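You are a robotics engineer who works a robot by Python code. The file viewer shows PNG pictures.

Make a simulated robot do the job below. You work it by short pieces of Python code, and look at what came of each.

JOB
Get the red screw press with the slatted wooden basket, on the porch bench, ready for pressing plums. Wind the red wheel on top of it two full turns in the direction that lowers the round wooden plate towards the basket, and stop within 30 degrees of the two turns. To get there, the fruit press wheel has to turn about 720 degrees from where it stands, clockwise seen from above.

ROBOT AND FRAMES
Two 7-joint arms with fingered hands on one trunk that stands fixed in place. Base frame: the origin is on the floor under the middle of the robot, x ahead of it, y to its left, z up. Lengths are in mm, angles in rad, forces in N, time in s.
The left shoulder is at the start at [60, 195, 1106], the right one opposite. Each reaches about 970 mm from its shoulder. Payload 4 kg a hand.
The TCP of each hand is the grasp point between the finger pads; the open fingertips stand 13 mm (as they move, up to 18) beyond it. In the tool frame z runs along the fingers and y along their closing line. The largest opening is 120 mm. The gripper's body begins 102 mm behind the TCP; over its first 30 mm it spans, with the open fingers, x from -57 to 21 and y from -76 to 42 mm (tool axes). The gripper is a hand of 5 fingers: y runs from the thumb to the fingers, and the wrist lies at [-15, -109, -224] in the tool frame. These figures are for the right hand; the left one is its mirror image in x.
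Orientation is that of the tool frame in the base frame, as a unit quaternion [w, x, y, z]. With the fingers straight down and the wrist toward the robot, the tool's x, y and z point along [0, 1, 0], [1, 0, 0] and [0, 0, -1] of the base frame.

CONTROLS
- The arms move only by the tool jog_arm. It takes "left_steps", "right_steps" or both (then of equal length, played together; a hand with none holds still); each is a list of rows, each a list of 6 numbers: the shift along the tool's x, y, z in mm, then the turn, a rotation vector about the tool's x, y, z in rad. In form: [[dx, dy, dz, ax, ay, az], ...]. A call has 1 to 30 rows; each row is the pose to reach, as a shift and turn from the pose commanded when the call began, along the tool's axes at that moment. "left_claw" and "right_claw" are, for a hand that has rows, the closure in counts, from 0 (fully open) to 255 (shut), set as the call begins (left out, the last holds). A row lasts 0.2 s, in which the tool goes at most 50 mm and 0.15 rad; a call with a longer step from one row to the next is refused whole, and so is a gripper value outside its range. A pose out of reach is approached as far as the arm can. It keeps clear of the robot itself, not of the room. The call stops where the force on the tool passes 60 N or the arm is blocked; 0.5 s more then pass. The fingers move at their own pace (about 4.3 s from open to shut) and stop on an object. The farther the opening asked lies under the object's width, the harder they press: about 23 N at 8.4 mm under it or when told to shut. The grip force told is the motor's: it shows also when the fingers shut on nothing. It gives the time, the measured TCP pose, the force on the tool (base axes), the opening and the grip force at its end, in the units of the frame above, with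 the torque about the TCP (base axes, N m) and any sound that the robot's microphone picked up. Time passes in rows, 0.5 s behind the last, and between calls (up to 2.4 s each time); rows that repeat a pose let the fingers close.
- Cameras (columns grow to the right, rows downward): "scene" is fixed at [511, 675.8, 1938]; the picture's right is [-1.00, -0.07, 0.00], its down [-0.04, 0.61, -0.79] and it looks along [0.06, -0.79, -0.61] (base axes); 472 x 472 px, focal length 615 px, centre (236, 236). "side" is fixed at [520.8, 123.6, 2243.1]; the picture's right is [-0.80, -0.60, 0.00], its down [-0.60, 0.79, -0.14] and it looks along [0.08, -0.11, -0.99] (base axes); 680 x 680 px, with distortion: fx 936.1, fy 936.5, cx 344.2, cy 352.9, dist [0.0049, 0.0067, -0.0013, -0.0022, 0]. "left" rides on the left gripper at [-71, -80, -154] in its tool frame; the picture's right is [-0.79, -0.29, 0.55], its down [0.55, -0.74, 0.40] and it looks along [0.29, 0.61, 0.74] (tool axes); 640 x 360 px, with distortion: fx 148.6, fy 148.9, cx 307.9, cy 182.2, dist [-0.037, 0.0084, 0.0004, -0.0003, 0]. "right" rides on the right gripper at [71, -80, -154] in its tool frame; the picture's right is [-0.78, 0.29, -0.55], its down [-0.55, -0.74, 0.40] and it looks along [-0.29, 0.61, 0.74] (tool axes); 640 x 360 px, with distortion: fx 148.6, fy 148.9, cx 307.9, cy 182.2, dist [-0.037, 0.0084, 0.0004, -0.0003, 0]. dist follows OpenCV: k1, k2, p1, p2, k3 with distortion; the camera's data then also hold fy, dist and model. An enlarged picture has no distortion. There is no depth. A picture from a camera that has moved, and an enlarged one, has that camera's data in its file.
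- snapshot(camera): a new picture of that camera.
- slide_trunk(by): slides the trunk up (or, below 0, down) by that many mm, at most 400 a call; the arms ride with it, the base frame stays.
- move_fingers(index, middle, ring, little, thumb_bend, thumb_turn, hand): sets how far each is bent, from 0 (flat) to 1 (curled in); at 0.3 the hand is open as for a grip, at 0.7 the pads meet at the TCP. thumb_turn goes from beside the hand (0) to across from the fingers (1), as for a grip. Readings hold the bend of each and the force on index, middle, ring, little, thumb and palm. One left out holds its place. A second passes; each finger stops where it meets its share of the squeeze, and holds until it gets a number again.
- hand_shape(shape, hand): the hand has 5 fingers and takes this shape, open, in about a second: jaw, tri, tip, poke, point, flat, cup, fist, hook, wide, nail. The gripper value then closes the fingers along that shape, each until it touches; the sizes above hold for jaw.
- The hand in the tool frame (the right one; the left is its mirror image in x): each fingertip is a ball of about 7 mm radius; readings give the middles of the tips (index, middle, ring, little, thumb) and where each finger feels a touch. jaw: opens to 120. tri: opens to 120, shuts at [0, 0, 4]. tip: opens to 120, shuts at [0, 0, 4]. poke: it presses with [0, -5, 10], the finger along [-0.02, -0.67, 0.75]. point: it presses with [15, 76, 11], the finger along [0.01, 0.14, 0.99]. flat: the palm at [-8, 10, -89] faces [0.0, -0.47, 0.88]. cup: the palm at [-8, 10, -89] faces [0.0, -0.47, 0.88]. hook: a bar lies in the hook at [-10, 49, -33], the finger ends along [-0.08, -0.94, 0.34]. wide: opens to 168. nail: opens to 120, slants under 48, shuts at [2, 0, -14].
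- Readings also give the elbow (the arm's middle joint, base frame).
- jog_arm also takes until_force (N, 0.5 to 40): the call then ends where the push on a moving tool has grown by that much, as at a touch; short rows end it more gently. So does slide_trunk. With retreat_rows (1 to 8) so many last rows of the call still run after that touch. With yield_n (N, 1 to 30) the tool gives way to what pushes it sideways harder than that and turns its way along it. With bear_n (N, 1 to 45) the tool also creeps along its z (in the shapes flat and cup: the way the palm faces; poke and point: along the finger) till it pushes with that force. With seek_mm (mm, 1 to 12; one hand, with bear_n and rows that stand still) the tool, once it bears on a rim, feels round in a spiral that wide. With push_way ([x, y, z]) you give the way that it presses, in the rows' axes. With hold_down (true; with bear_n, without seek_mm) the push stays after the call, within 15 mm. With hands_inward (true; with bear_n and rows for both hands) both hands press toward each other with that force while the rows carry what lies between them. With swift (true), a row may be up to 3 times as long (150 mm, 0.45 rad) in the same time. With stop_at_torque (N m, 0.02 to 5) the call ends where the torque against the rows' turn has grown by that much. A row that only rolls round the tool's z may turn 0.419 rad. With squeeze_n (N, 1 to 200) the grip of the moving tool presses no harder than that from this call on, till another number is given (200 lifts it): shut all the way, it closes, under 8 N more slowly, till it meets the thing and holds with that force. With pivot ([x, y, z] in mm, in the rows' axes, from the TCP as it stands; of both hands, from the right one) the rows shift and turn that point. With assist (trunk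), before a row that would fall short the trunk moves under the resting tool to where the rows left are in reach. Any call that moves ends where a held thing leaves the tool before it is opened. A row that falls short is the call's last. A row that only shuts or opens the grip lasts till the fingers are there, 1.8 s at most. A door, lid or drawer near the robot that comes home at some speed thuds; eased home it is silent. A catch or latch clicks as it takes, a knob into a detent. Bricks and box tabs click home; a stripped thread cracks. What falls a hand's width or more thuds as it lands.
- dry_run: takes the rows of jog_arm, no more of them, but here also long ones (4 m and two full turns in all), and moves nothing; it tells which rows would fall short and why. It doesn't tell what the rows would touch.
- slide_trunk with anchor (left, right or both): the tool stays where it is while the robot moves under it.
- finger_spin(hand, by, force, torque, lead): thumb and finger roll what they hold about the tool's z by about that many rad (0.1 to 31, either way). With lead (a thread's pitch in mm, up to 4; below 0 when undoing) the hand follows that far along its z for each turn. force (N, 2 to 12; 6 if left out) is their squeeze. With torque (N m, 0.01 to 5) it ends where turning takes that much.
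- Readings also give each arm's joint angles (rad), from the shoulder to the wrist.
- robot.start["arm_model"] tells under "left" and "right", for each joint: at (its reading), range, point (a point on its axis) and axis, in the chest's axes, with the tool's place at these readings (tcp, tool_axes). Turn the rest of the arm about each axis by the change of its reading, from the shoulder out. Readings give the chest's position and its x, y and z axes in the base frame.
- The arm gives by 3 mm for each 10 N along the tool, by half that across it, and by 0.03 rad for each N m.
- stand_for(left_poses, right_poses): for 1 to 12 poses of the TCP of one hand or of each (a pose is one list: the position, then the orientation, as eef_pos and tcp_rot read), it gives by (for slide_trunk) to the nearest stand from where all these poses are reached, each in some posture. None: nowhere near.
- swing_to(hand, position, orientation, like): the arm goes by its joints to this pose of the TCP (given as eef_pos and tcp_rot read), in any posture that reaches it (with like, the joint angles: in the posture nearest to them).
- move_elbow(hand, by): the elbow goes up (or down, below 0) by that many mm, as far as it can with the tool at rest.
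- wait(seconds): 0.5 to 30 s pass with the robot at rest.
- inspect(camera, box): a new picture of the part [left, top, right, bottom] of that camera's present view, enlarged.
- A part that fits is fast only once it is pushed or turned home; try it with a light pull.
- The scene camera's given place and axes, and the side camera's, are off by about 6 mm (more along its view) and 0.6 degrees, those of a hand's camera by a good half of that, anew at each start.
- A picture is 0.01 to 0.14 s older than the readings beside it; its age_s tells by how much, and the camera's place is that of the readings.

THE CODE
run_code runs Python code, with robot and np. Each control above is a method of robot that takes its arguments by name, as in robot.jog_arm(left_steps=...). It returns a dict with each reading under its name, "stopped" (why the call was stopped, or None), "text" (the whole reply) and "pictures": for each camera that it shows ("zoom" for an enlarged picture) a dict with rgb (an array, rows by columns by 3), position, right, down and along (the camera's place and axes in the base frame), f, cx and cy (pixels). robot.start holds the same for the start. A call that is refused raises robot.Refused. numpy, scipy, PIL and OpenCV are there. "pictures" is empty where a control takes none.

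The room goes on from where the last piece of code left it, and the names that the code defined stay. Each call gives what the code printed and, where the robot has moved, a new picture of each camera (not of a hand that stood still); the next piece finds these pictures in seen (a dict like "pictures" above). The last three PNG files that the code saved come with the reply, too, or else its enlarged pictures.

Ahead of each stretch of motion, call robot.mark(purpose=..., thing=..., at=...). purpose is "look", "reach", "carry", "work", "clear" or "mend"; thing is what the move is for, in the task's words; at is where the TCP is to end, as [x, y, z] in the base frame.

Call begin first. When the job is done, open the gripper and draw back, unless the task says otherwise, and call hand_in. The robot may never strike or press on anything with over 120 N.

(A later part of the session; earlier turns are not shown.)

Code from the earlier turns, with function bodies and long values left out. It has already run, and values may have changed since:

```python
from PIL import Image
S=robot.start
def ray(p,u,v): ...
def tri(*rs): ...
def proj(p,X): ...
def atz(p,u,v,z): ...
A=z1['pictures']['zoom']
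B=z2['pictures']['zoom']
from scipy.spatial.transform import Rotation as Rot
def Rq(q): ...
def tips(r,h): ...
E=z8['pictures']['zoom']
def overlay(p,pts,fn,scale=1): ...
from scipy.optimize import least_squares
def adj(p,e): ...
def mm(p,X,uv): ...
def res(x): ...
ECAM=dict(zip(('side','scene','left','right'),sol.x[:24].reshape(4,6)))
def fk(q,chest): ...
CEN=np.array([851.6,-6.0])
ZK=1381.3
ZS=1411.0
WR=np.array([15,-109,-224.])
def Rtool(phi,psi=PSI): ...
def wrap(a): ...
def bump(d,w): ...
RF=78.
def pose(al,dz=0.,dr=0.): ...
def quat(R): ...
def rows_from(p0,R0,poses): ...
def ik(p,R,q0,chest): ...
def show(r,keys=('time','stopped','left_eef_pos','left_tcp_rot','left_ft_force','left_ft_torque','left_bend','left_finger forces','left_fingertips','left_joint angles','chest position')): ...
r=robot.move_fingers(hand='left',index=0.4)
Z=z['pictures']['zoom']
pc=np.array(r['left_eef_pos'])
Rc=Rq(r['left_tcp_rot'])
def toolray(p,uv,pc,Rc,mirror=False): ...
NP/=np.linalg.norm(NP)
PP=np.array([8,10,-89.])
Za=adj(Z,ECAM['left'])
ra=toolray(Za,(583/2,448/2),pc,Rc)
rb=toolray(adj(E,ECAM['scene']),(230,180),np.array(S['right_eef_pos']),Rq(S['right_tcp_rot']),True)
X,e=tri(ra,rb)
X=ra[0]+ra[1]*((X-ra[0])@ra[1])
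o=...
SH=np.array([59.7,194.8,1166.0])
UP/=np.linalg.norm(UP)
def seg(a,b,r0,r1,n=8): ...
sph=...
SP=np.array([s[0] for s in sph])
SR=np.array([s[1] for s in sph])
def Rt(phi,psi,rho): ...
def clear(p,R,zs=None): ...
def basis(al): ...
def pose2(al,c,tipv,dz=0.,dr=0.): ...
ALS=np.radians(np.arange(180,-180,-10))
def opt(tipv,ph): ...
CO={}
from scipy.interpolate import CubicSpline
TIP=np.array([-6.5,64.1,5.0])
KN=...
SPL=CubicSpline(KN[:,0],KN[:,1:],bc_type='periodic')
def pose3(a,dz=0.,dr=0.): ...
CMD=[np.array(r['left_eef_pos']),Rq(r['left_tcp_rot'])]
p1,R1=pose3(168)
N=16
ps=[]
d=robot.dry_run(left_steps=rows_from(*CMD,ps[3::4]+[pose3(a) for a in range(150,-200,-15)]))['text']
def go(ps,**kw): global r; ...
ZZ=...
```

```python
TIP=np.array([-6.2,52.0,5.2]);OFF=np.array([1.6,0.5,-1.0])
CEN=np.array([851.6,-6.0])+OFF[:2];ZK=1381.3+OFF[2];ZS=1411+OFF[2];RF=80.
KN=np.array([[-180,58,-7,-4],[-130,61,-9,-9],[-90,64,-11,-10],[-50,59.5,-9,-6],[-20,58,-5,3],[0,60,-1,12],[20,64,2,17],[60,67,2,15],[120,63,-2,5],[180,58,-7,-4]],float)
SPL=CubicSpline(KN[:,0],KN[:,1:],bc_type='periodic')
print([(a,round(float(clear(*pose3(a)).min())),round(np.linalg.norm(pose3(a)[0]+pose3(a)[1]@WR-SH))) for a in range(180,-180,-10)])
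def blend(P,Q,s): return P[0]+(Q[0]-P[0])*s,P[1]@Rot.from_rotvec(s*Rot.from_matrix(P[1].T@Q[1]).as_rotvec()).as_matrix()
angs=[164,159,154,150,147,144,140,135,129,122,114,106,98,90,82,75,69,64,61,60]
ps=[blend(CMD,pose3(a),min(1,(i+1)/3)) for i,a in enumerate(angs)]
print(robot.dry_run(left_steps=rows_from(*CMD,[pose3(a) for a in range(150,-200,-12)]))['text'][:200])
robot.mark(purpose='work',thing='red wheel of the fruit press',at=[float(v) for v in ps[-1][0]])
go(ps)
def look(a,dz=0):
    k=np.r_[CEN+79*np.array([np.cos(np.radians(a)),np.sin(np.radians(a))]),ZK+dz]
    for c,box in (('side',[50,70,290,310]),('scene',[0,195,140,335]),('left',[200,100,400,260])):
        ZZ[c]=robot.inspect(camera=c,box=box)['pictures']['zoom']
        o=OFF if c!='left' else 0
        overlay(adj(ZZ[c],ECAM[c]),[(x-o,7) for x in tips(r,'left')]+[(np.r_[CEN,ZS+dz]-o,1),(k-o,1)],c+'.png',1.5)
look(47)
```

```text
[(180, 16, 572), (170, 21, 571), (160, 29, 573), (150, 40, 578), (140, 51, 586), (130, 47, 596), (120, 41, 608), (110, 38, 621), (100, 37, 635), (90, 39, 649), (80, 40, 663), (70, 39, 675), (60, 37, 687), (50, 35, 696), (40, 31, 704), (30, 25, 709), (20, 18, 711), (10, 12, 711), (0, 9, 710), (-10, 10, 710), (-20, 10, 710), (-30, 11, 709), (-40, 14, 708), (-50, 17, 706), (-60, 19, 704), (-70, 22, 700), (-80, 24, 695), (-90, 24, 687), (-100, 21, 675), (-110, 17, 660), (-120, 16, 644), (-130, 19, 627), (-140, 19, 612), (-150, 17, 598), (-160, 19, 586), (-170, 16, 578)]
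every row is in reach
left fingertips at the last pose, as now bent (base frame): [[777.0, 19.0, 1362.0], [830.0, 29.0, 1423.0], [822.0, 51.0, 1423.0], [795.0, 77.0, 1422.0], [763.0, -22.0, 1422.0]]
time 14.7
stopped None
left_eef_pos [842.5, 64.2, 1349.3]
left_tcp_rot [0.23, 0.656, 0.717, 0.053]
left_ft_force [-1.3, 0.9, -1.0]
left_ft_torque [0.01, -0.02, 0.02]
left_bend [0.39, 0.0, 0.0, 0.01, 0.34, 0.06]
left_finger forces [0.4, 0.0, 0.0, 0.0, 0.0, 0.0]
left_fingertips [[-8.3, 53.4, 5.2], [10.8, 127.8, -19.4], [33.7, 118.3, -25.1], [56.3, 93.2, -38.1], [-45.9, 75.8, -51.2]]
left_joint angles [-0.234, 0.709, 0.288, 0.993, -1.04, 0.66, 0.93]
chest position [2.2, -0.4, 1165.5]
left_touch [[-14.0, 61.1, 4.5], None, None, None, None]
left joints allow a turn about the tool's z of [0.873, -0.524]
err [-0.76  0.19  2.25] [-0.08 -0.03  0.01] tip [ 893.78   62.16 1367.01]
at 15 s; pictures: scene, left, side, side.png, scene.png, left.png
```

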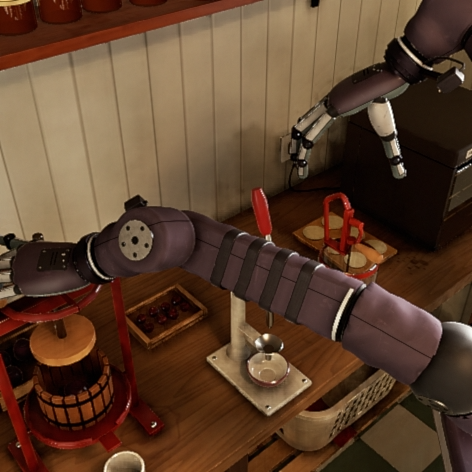

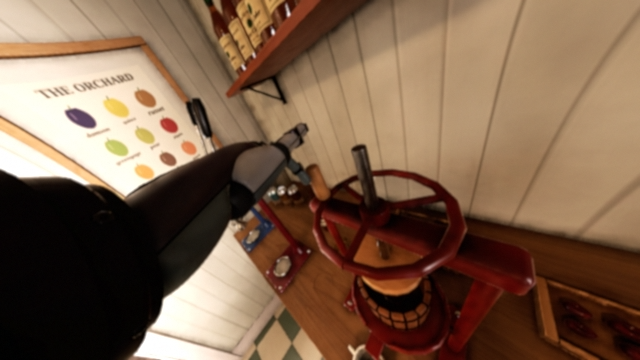

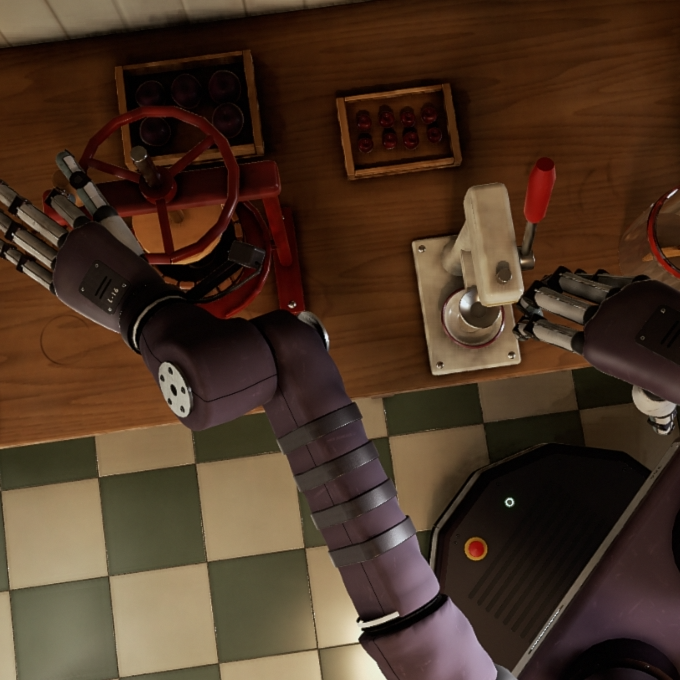

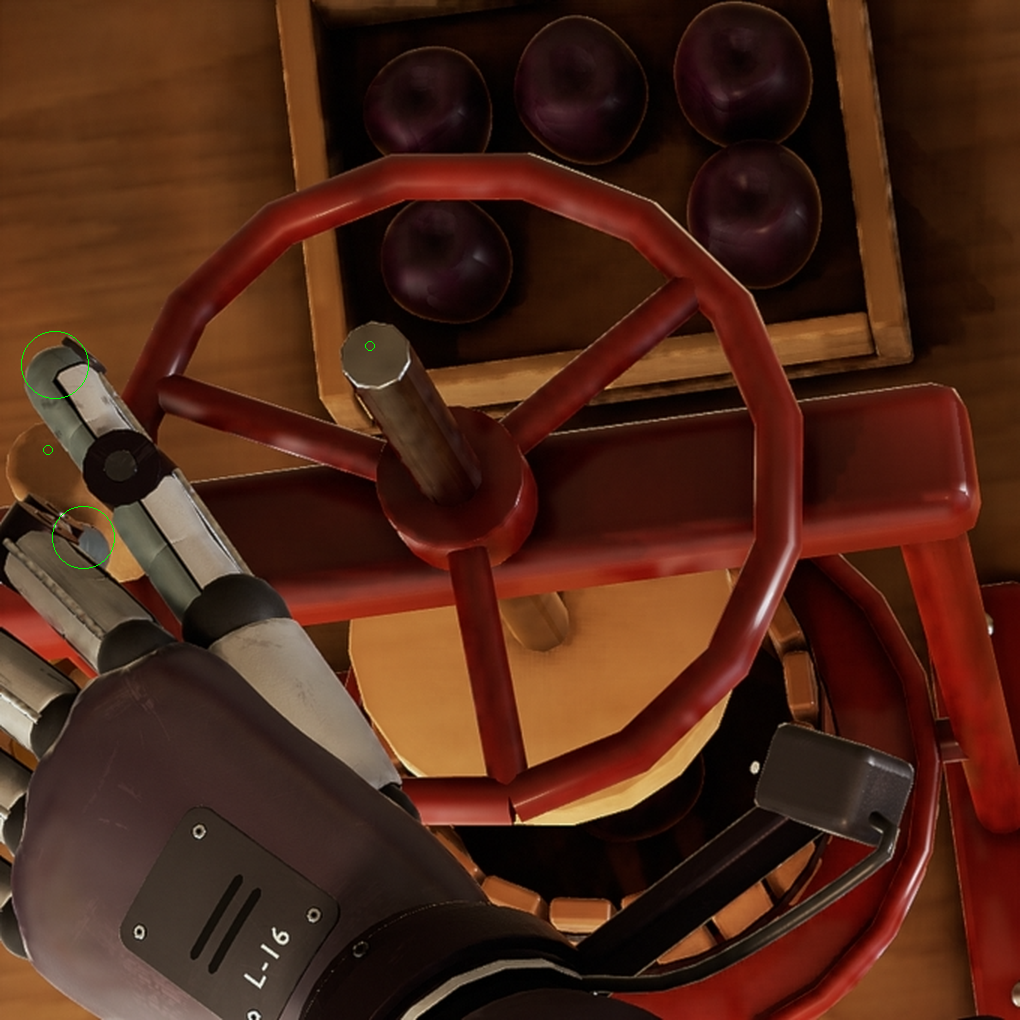

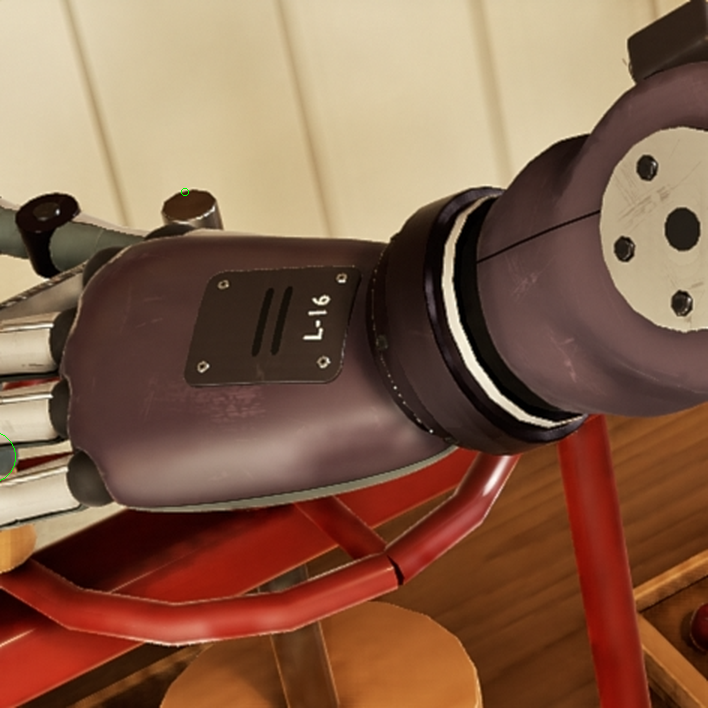

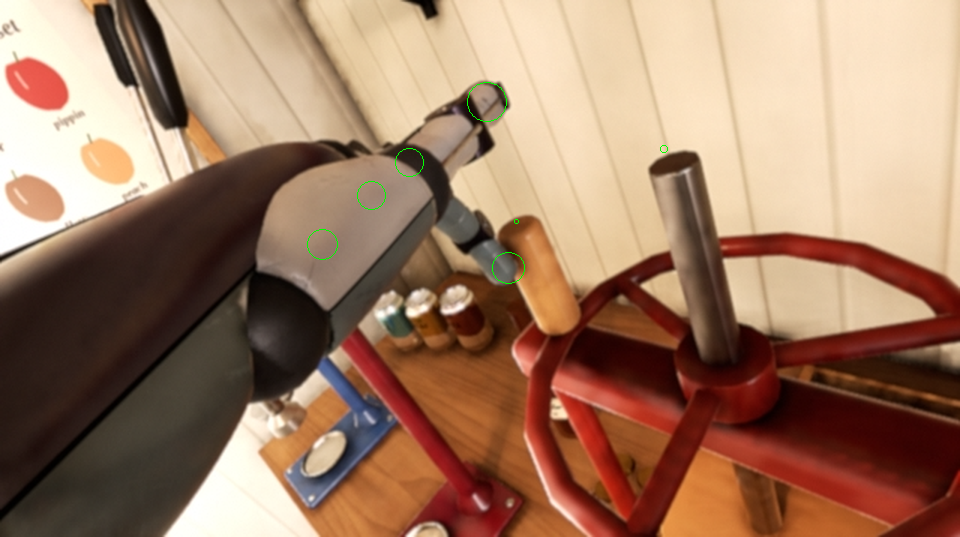

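```python
def arc(a0,a1,n,ramp=3):
    v=np.minimum(1,np.minimum(np.arange(1,n+1),np.arange(n,0,-1))/(ramp+0.0));return a0+(a1-a0)*np.cumsum(v)/v.sum()
angs=arc(60,-90,21)
ps=[pose3(a,dz=-6*min(1,(i+1)/5)) for i,a in enumerate(angs)]
robot.mark(purpose='work',thing='red wheel of the fruit press',at=[float(v) for v in ps[-1][0]])
go(ps)
look(-103)
```

```text
time 19.3
stopped None
left_eef_pos [806.2, -68.9, 1340.7]
left_tcp_rot [0.118, 0.76, 0.604, 0.207]
left_ft_force [0.6, -0.9, 0.0]
left_ft_torque [-0.04, -0.01, 0.0]
left_bend [0.39, 0.0, 0.0, 0.01, 0.34, 0.06]
left_finger forces [0.9, 0.0, 0.0, 0.1, 0.0, 0.0]
left_fingertips [[-5.9, 54.2, 5.7], [10.8, 127.8, -19.4], [33.7, 118.3, -25.1], [56.3, 93.2, -38.1], [-45.9, 75.8, -51.2]]
left_joint angles [-0.513, 0.791, 0.147, 1.037, -1.244, 0.703, 0.817]
chest position [2.2, -1.0, 1165.5]
left_touch [[-7.5, 53.9, -16.0], None, None, None, None]
left joints allow a turn about the tool's z of [0.698, -0.698]
err [-0.65 -1.84  1.87] [-0.06  0.14  0.26] tip [ 854.87  -87.32 1357.92]
at 19 s; pictures: scene, left, side, side.png, scene.png, left.png
```

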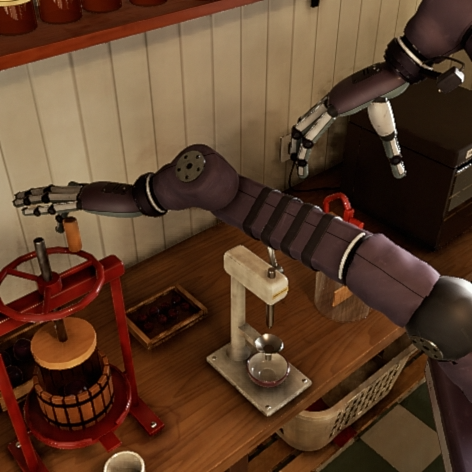

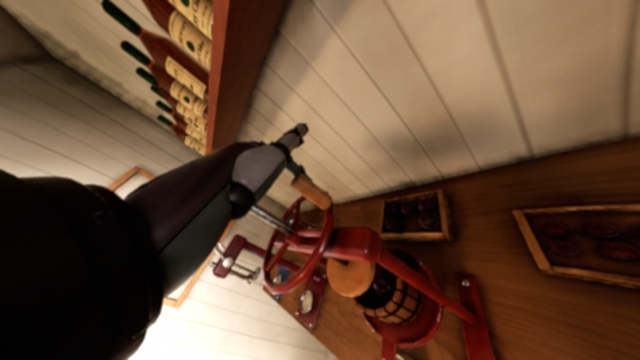

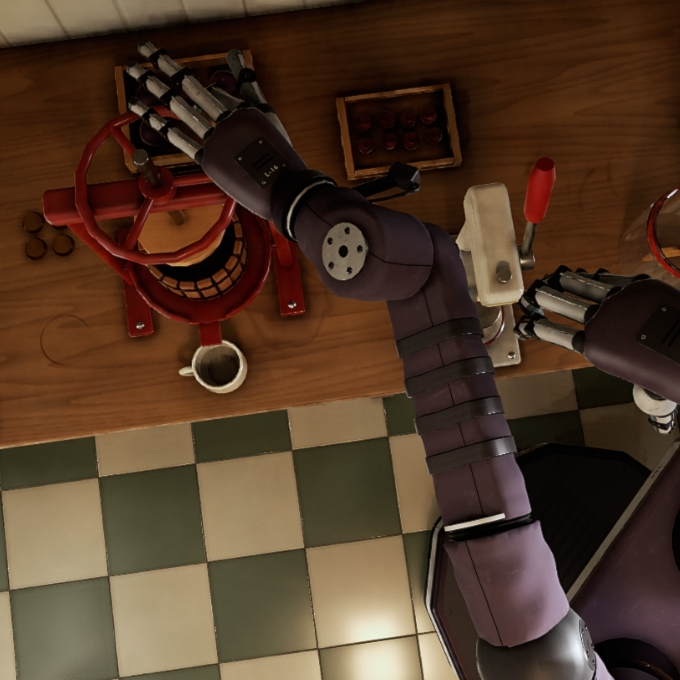

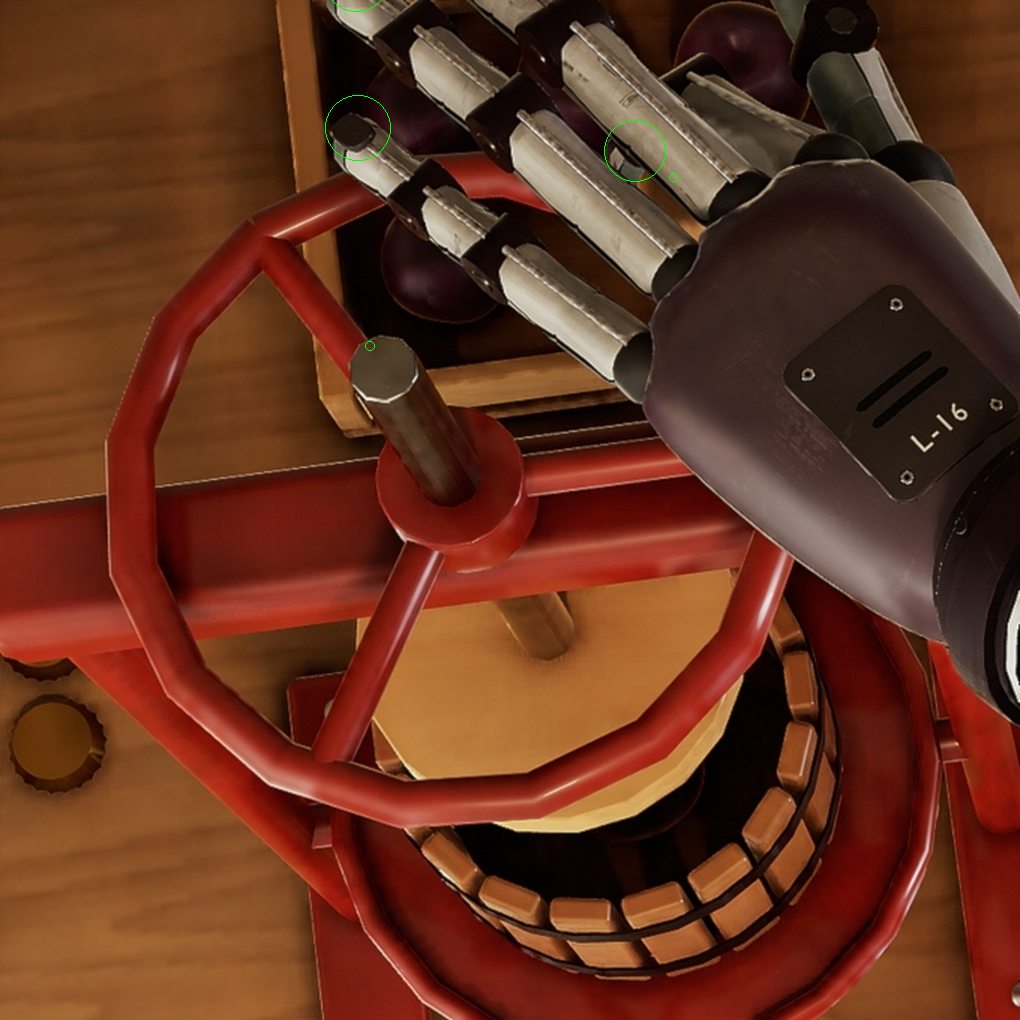

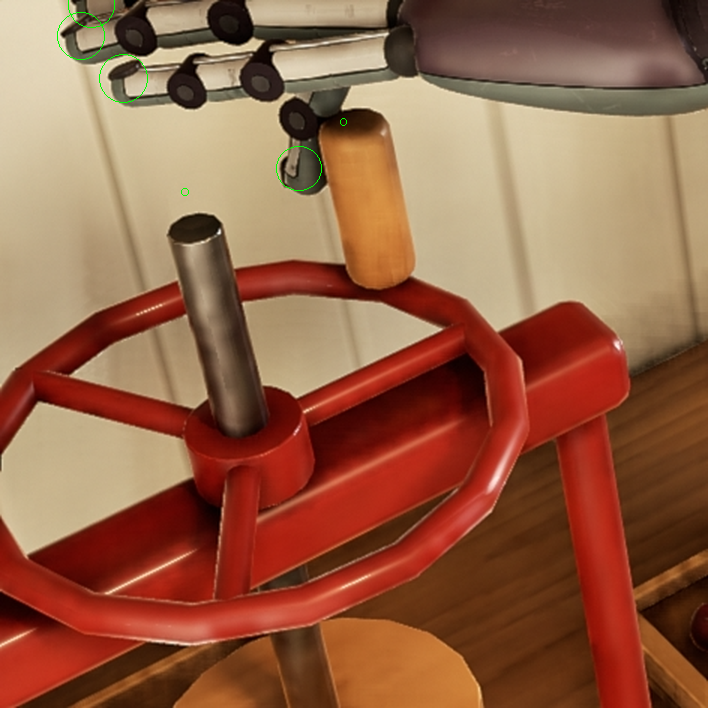

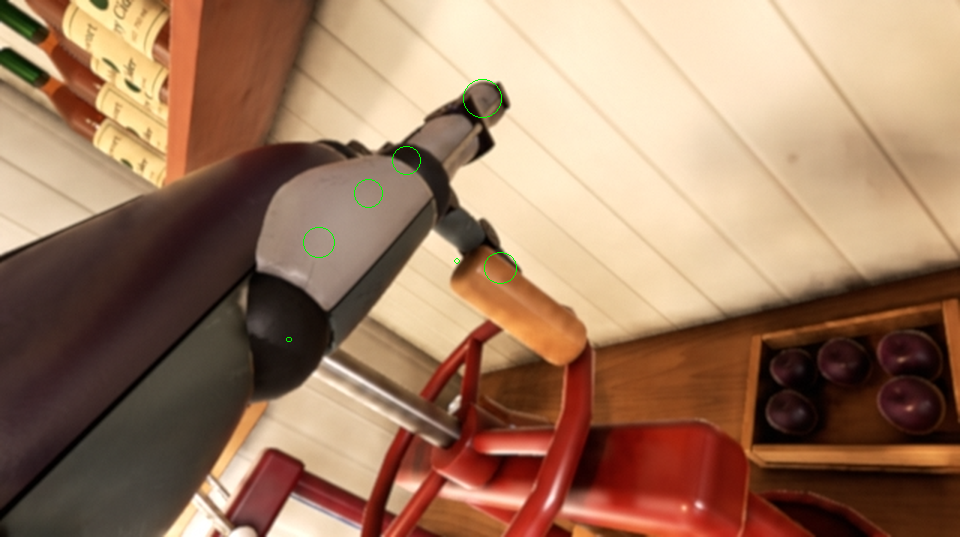

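```python
ps=[pose3(a,dz=-6) for a in arc(-90,-332,30)]
robot.mark(purpose='work',thing='red wheel of the fruit press',at=[float(v) for v in ps[-1][0]])
go(ps)
look(-345)
```

```text
time 25.9
stopped None
left_eef_pos [874.6, 29.2, 1343.6]
left_tcp_rot [0.253, 0.643, 0.721, 0.052]
left_ft_force [-0.3, -0.3, -0.2]
left_ft_torque [0.0, -0.02, 0.05]
left_bend [0.4, 0.0, 0.0, 0.01, 0.34, 0.06]
left_finger forces [0.9, 0.0, 0.0, 0.0, 0.0, 0.2]
left_fingertips [[-7.4, 52.3, 5.3], [10.8, 127.8, -19.4], [33.7, 118.3, -25.1], [56.3, 93.2, -38.1], [-45.9, 75.8, -51.2]]
left_joint angles [-0.312, 0.866, 0.23, 0.773, -1.009, 0.665, 0.929]
chest position [2.3, -0.6, 1165.6]
left_touch [[-12.0, 54.4, 14.4], None, None, None, None]
left joints allow a turn about the tool's z of [0.524, -0.349]
err [ 0.15 -1.42  2.09] [ 0.26 -0.03  0.17] tip [ 924.34   29.59 1362.15]
at 26 s; pictures: scene, left, side, side.png, scene.png, left.png
```

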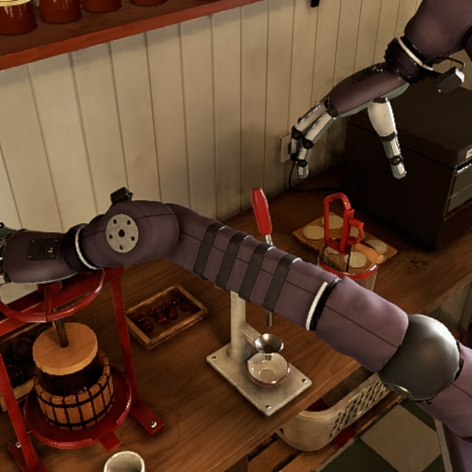

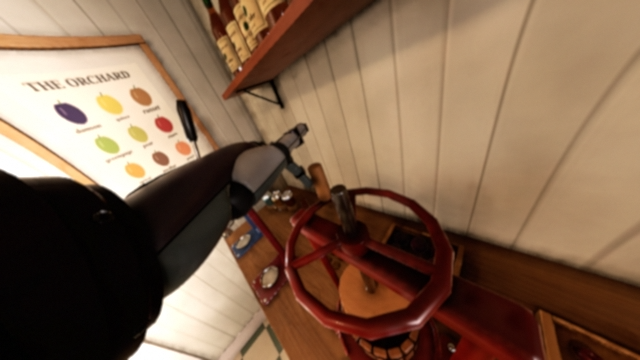

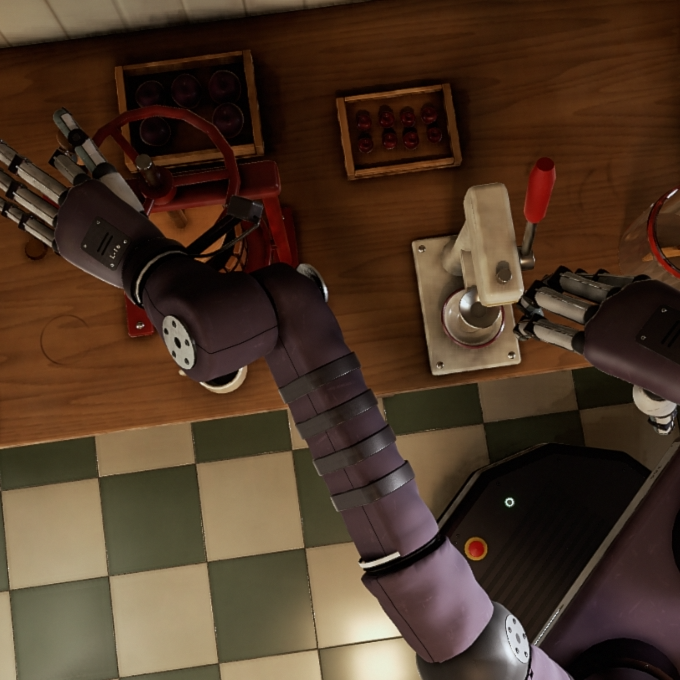

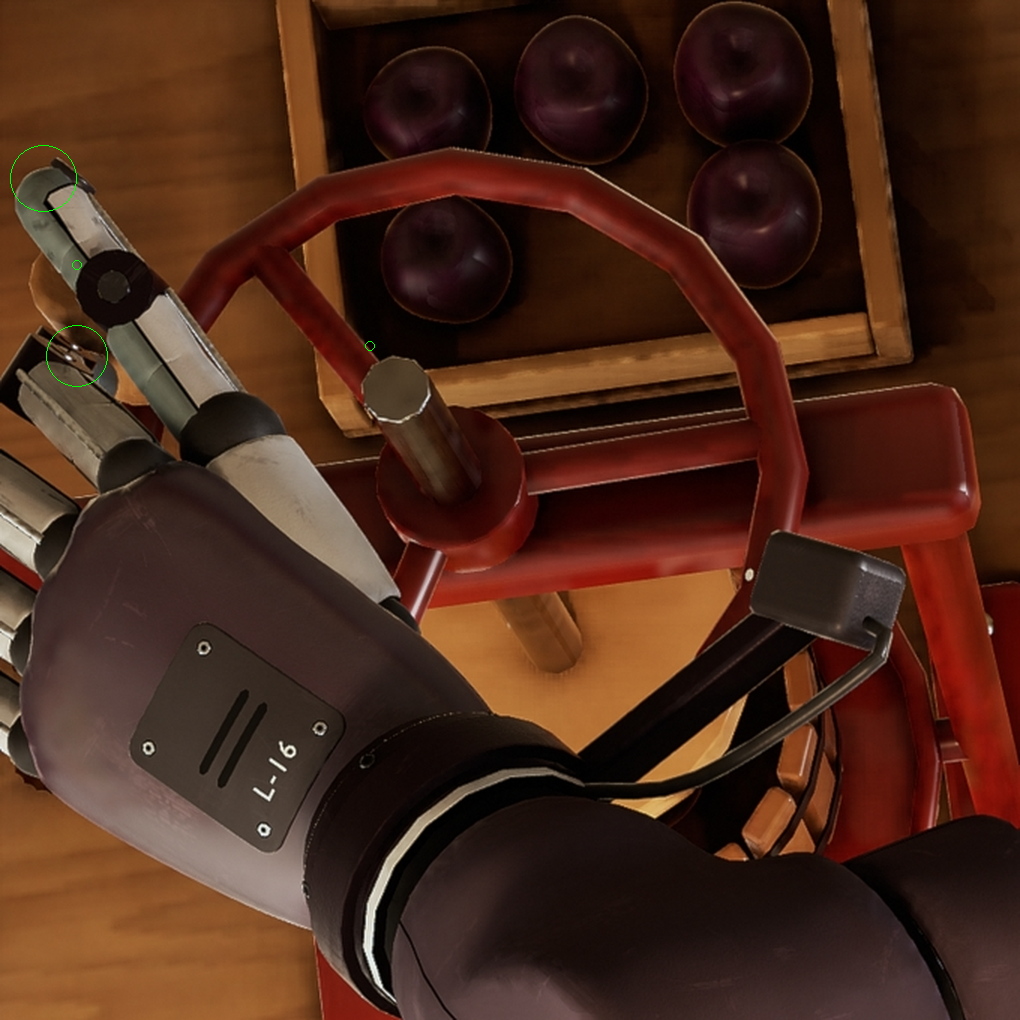

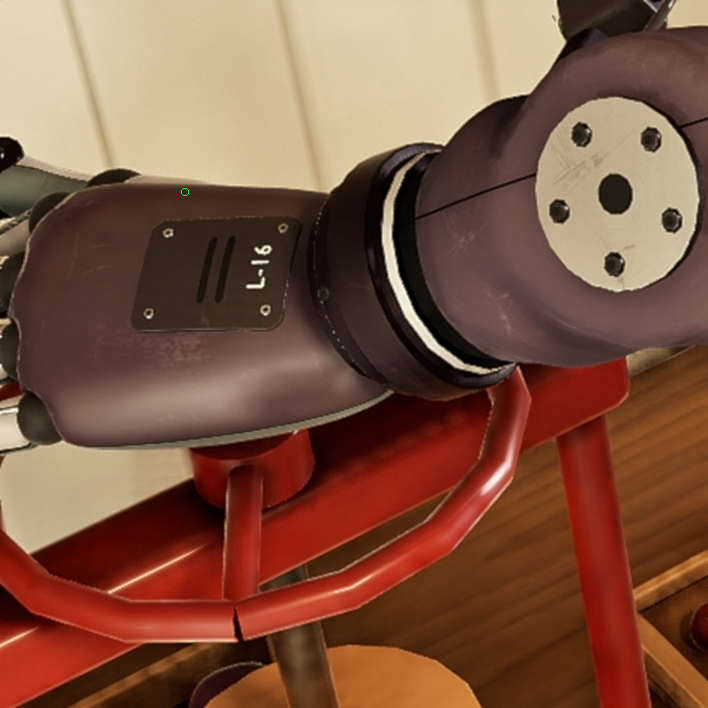

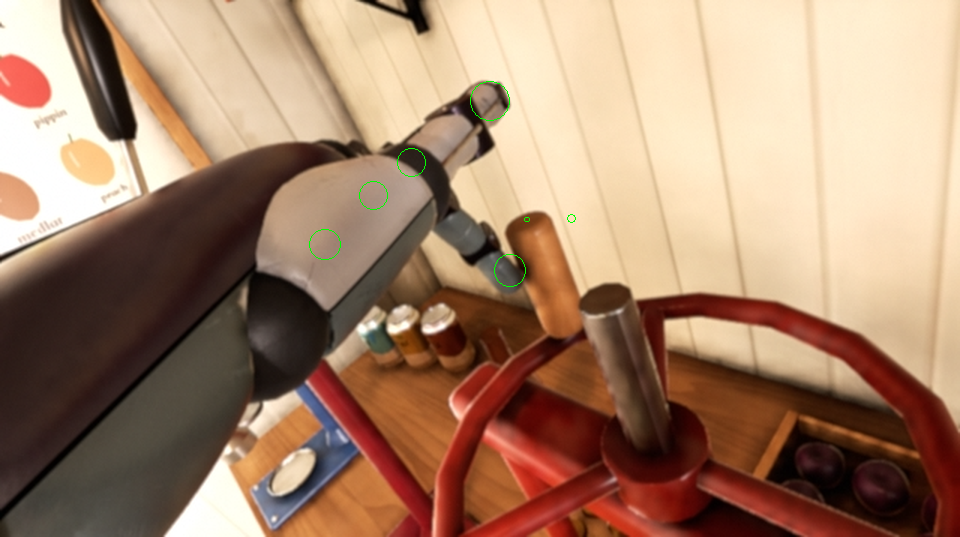

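```python
ps=[pose3(a,dz=-6) for a in arc(-332,-572,30)]
robot.mark(purpose='work',thing='red wheel of the fruit press',at=[float(v) for v in ps[-1][0]])
go(ps)
look(135.2)
```

```text
time 32.4
stopped None
left_eef_pos [737.5, 45.0, 1334.7]
left_tcp_rot [0.192, 0.71, 0.655, 0.171]
left_ft_force [-0.5, -0.5, 0.6]
left_ft_torque [0.02, -0.03, 0.0]
left_bend [0.39, 0.0, 0.0, 0.01, 0.34, 0.06]
left_finger forces [0.4, 0.1, 0.0, 0.0, 0.1, 0.0]
left_fingertips [[-7.2, 53.0, 5.2], [10.8, 127.8, -19.4], [33.7, 118.3, -25.1], [56.3, 93.2, -38.1], [-45.9, 75.8, -51.2]]
left_joint angles [-0.525, 0.353, -0.129, 1.689, -1.573, 0.408, 1.443]
chest position [1.8, -0.6, 1165.6]
left_touch [[-2.9, 55.7, 14.4], None, None, None, None]
left joints allow a turn about the tool's z of [0.175, -1.222]
err [-0.85 -1.66  1.96] [ 0.01  0.2  -0.2 ] tip [ 785.33   33.99 1356.59]
at 32 s; pictures: scene, left, side, side.png, scene.png, left.png
```

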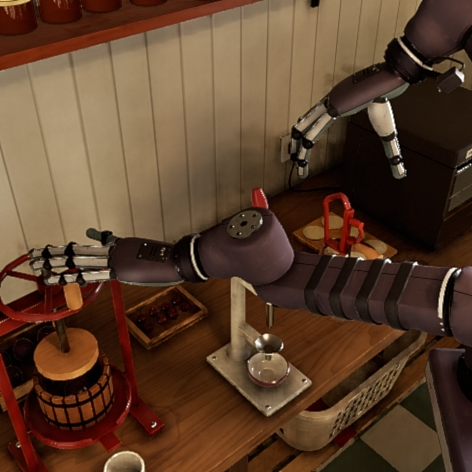

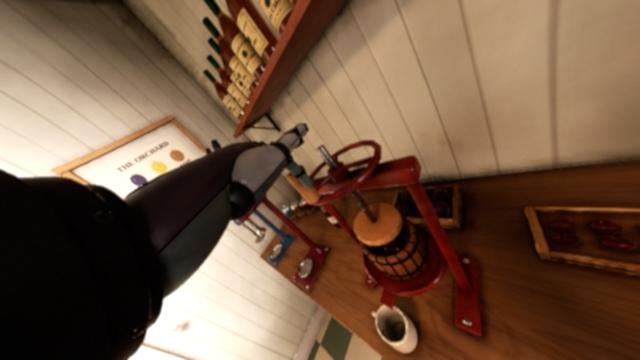

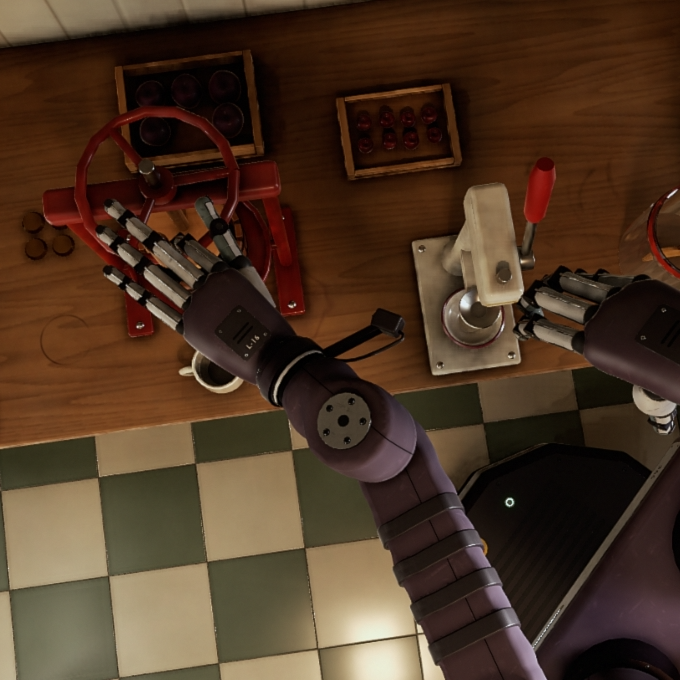

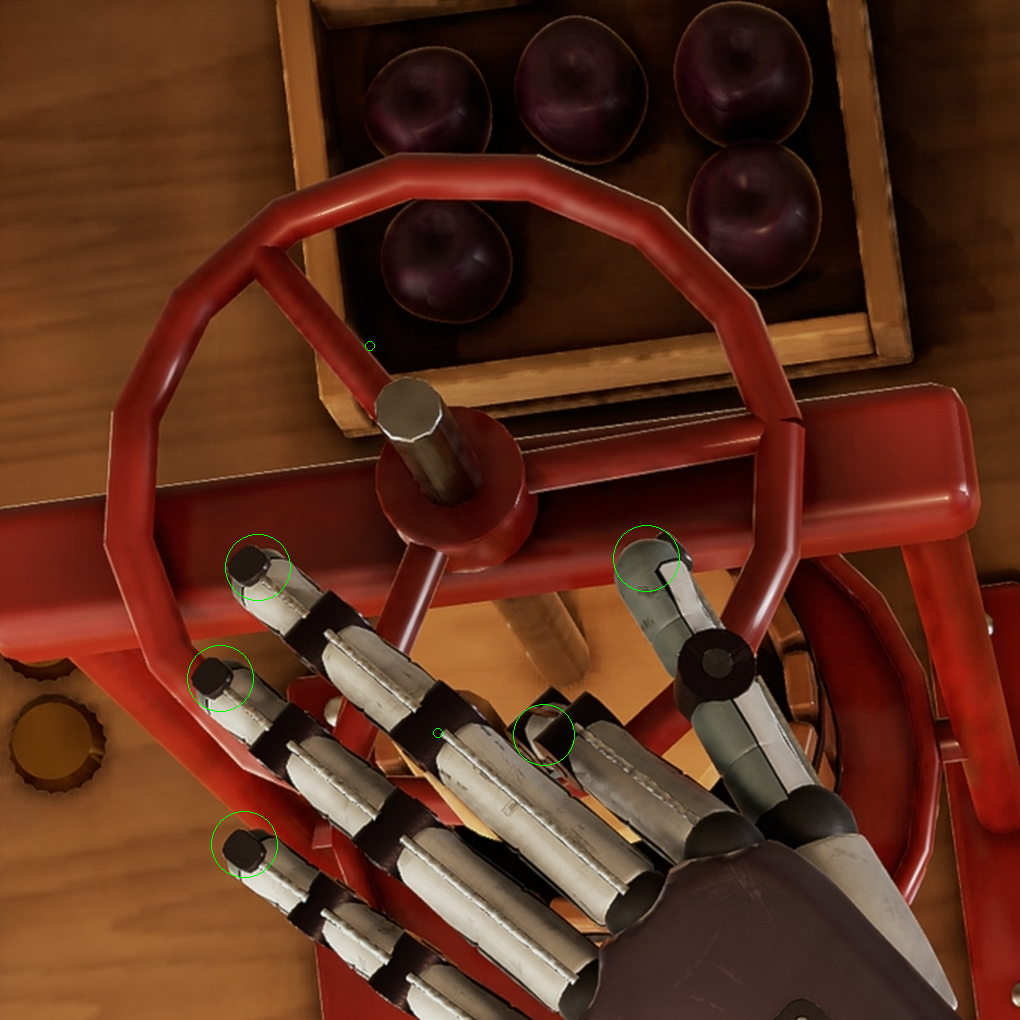

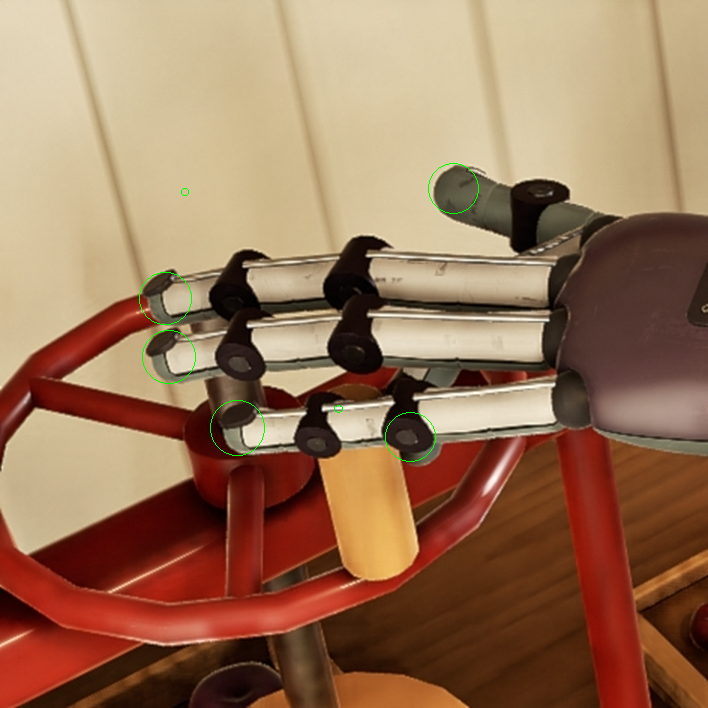

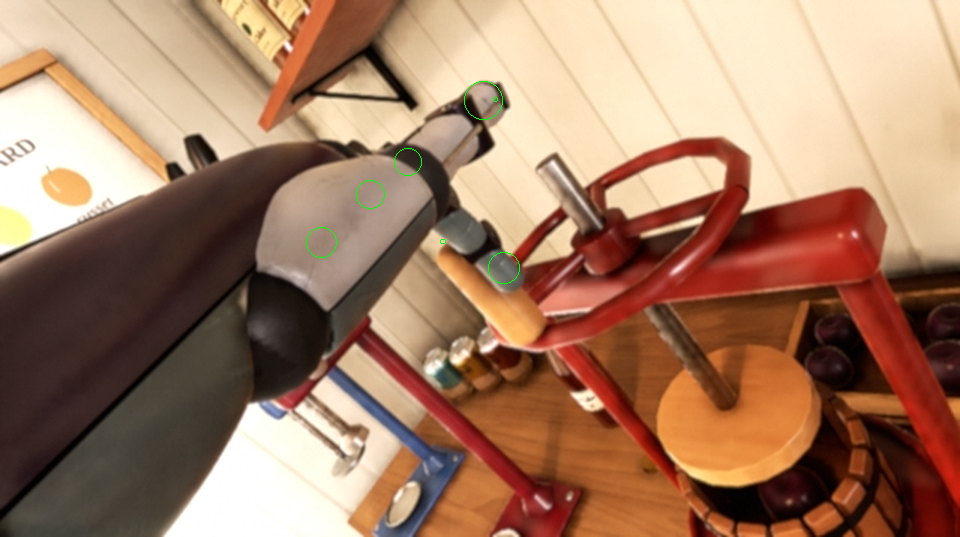

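```python
pa=CMD[0].copy();Ra=CMD[1].copy()
P1=pa+[-45,-35,25];P3=np.array([540,110,1440.]);P2=P3+[70,-60,0]
ps=[]
for i in range(1,13):
    t=i/12;s=3*t*t-2*t**3
    ps.append(((1-s)**3*pa+3*s*(1-s)**2*P1+3*s*s*(1-s)*P2+s**3*P3,Ra))
robot.mark(purpose='clear',thing='red wheel of the fruit press',at=[float(v) for v in P3])
go(ps)
A2=robot.inspect(camera='side',box=[40,80,280,320])['pictures']['zoom']
B2=robot.inspect(camera='scene',box=[0,215,150,365])['pictures']['zoom']
Image.fromarray(np.hstack([A['rgb'],A2['rgb']])).save('a.png')
Image.fromarray(np.hstack([B['rgb'],B2['rgb']])).save('b.png')
```

```text
time 36.0
stopped None
left_eef_pos [539.8, 109.4, 1442.6]
left_tcp_rot [0.194, 0.709, 0.656, 0.171]
left_ft_force [0.3, -0.1, 0.2]
left_ft_torque [-0.05, 0.02, 0.03]
left_bend [0.42, 0.0, 0.0, 0.01, 0.34, 0.06]
left_finger forces [0.1, 0.0, 0.0, 0.0, 0.0, 0.0]
left_fingertips [[-9.2, 47.6, 7.6], [10.8, 127.8, -19.4], [33.7, 118.3, -25.1], [56.3, 93.2, -38.1], [-45.9, 75.8, -51.2]]
left_joint angles [-0.661, -0.195, 0.014, 1.983, -1.197, 0.726, 1.068]
chest position [0.8, 0.9, 1166.9]
left joints allow a turn about the tool's z of [2.443, -1.222]
err [-0.2 -0.6  2.6] [-0.19  0.06 -0.09] tip [ 583.96   96.8  1459.9 ]
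at 36 s; pictures: scene, left, side, a.png, b.png
```

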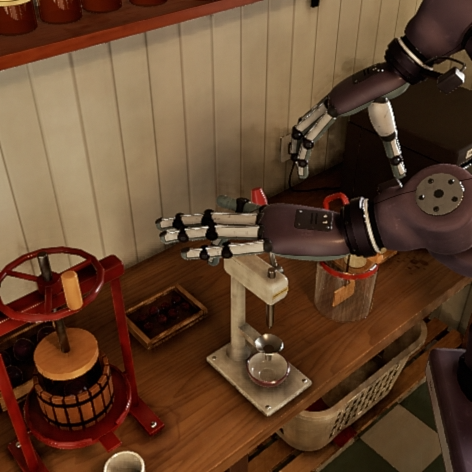

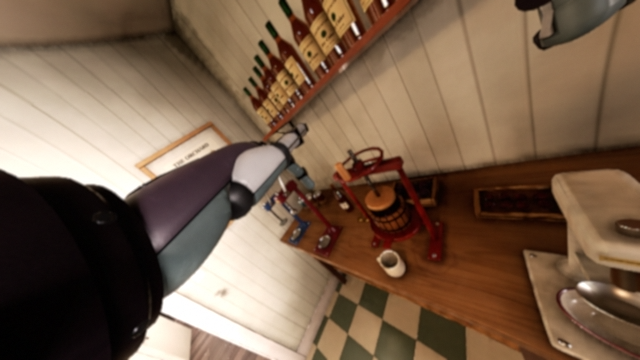

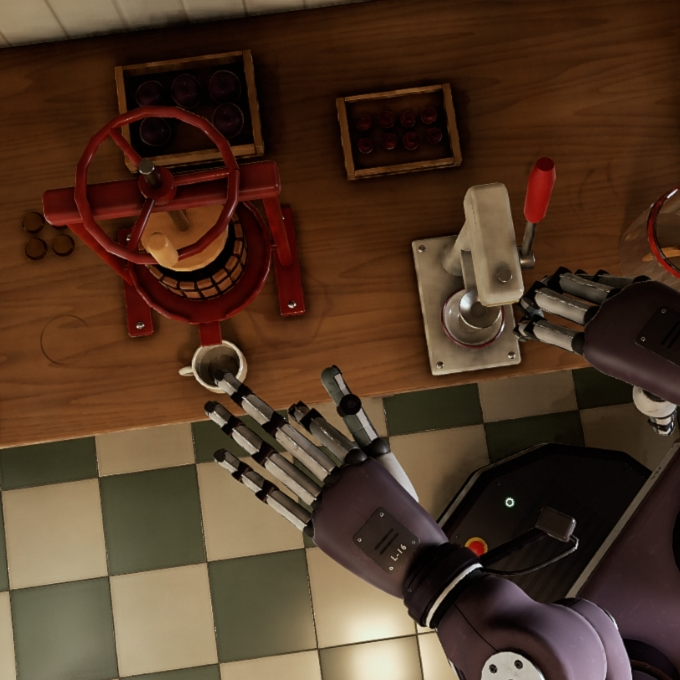

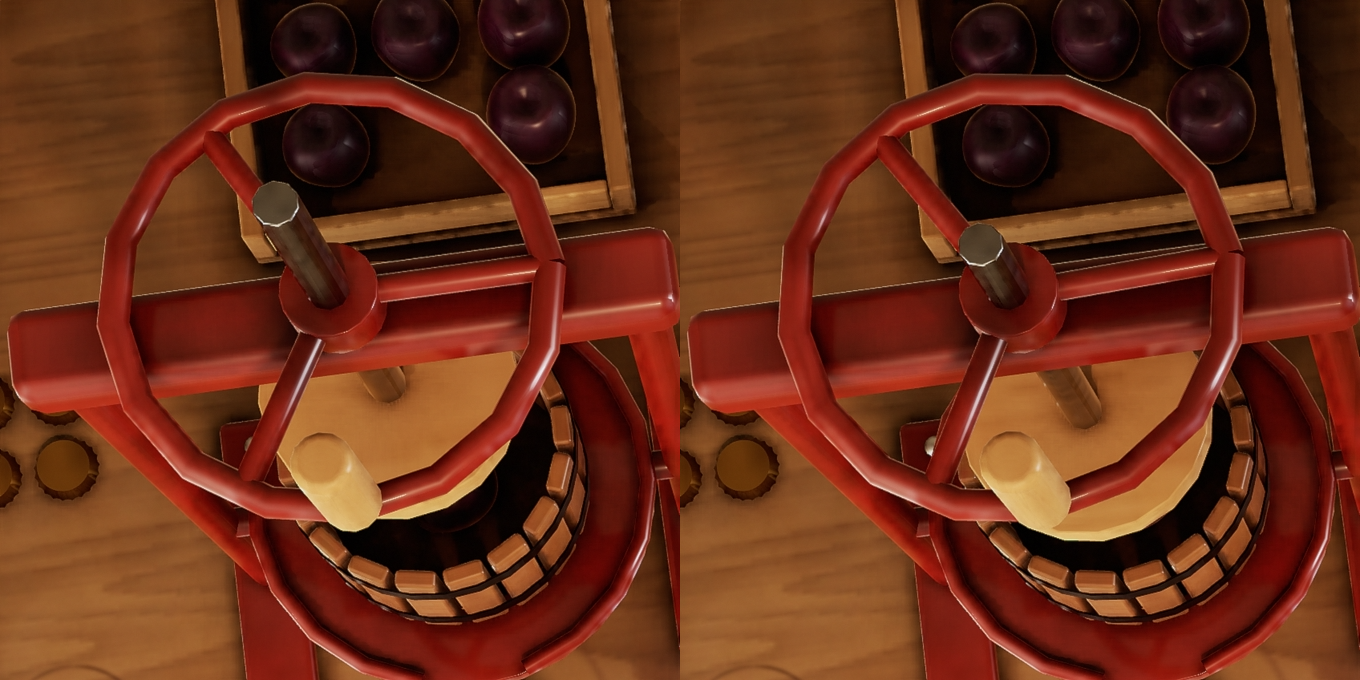

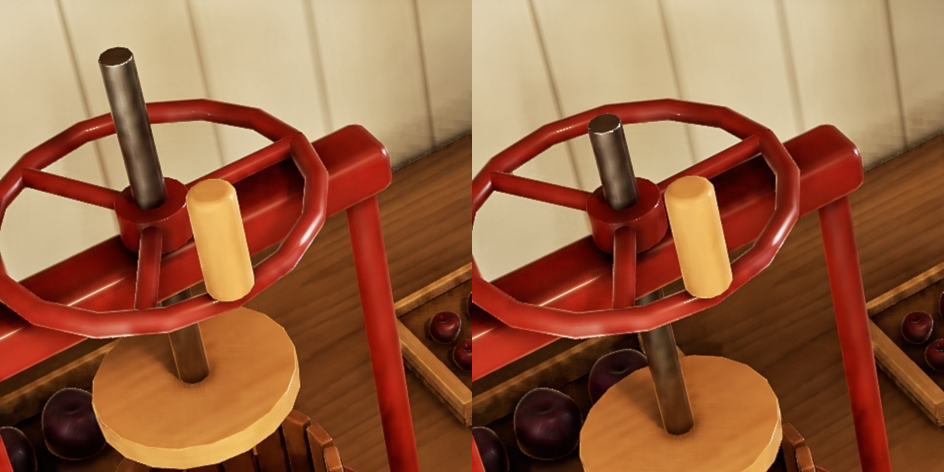

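```python
s0=tri(ray(A,275,203),ray(B,115,57))[0];s1=tri(ray(A2,301,244),ray(B2,132,124))[0]
k0=tri(ray(A,320,458),ray(B,211,191))[0];k1=tri(ray(A2,330,457),ray(B2,219,188))[0]
an=lambda k:np.degrees(np.arctan2(k[1]-s0[1],k[0]-s0[0]))
print('drop',s0-s1,'turned',720+an(k0)-an(k1))
```

```text
drop [ 0.33 -0.12 39.33] turned 717.4563281014495
at 36 s; pictures: none, as the robot has not moved
```

Request:
hand_in()

```text
Handed in.
```

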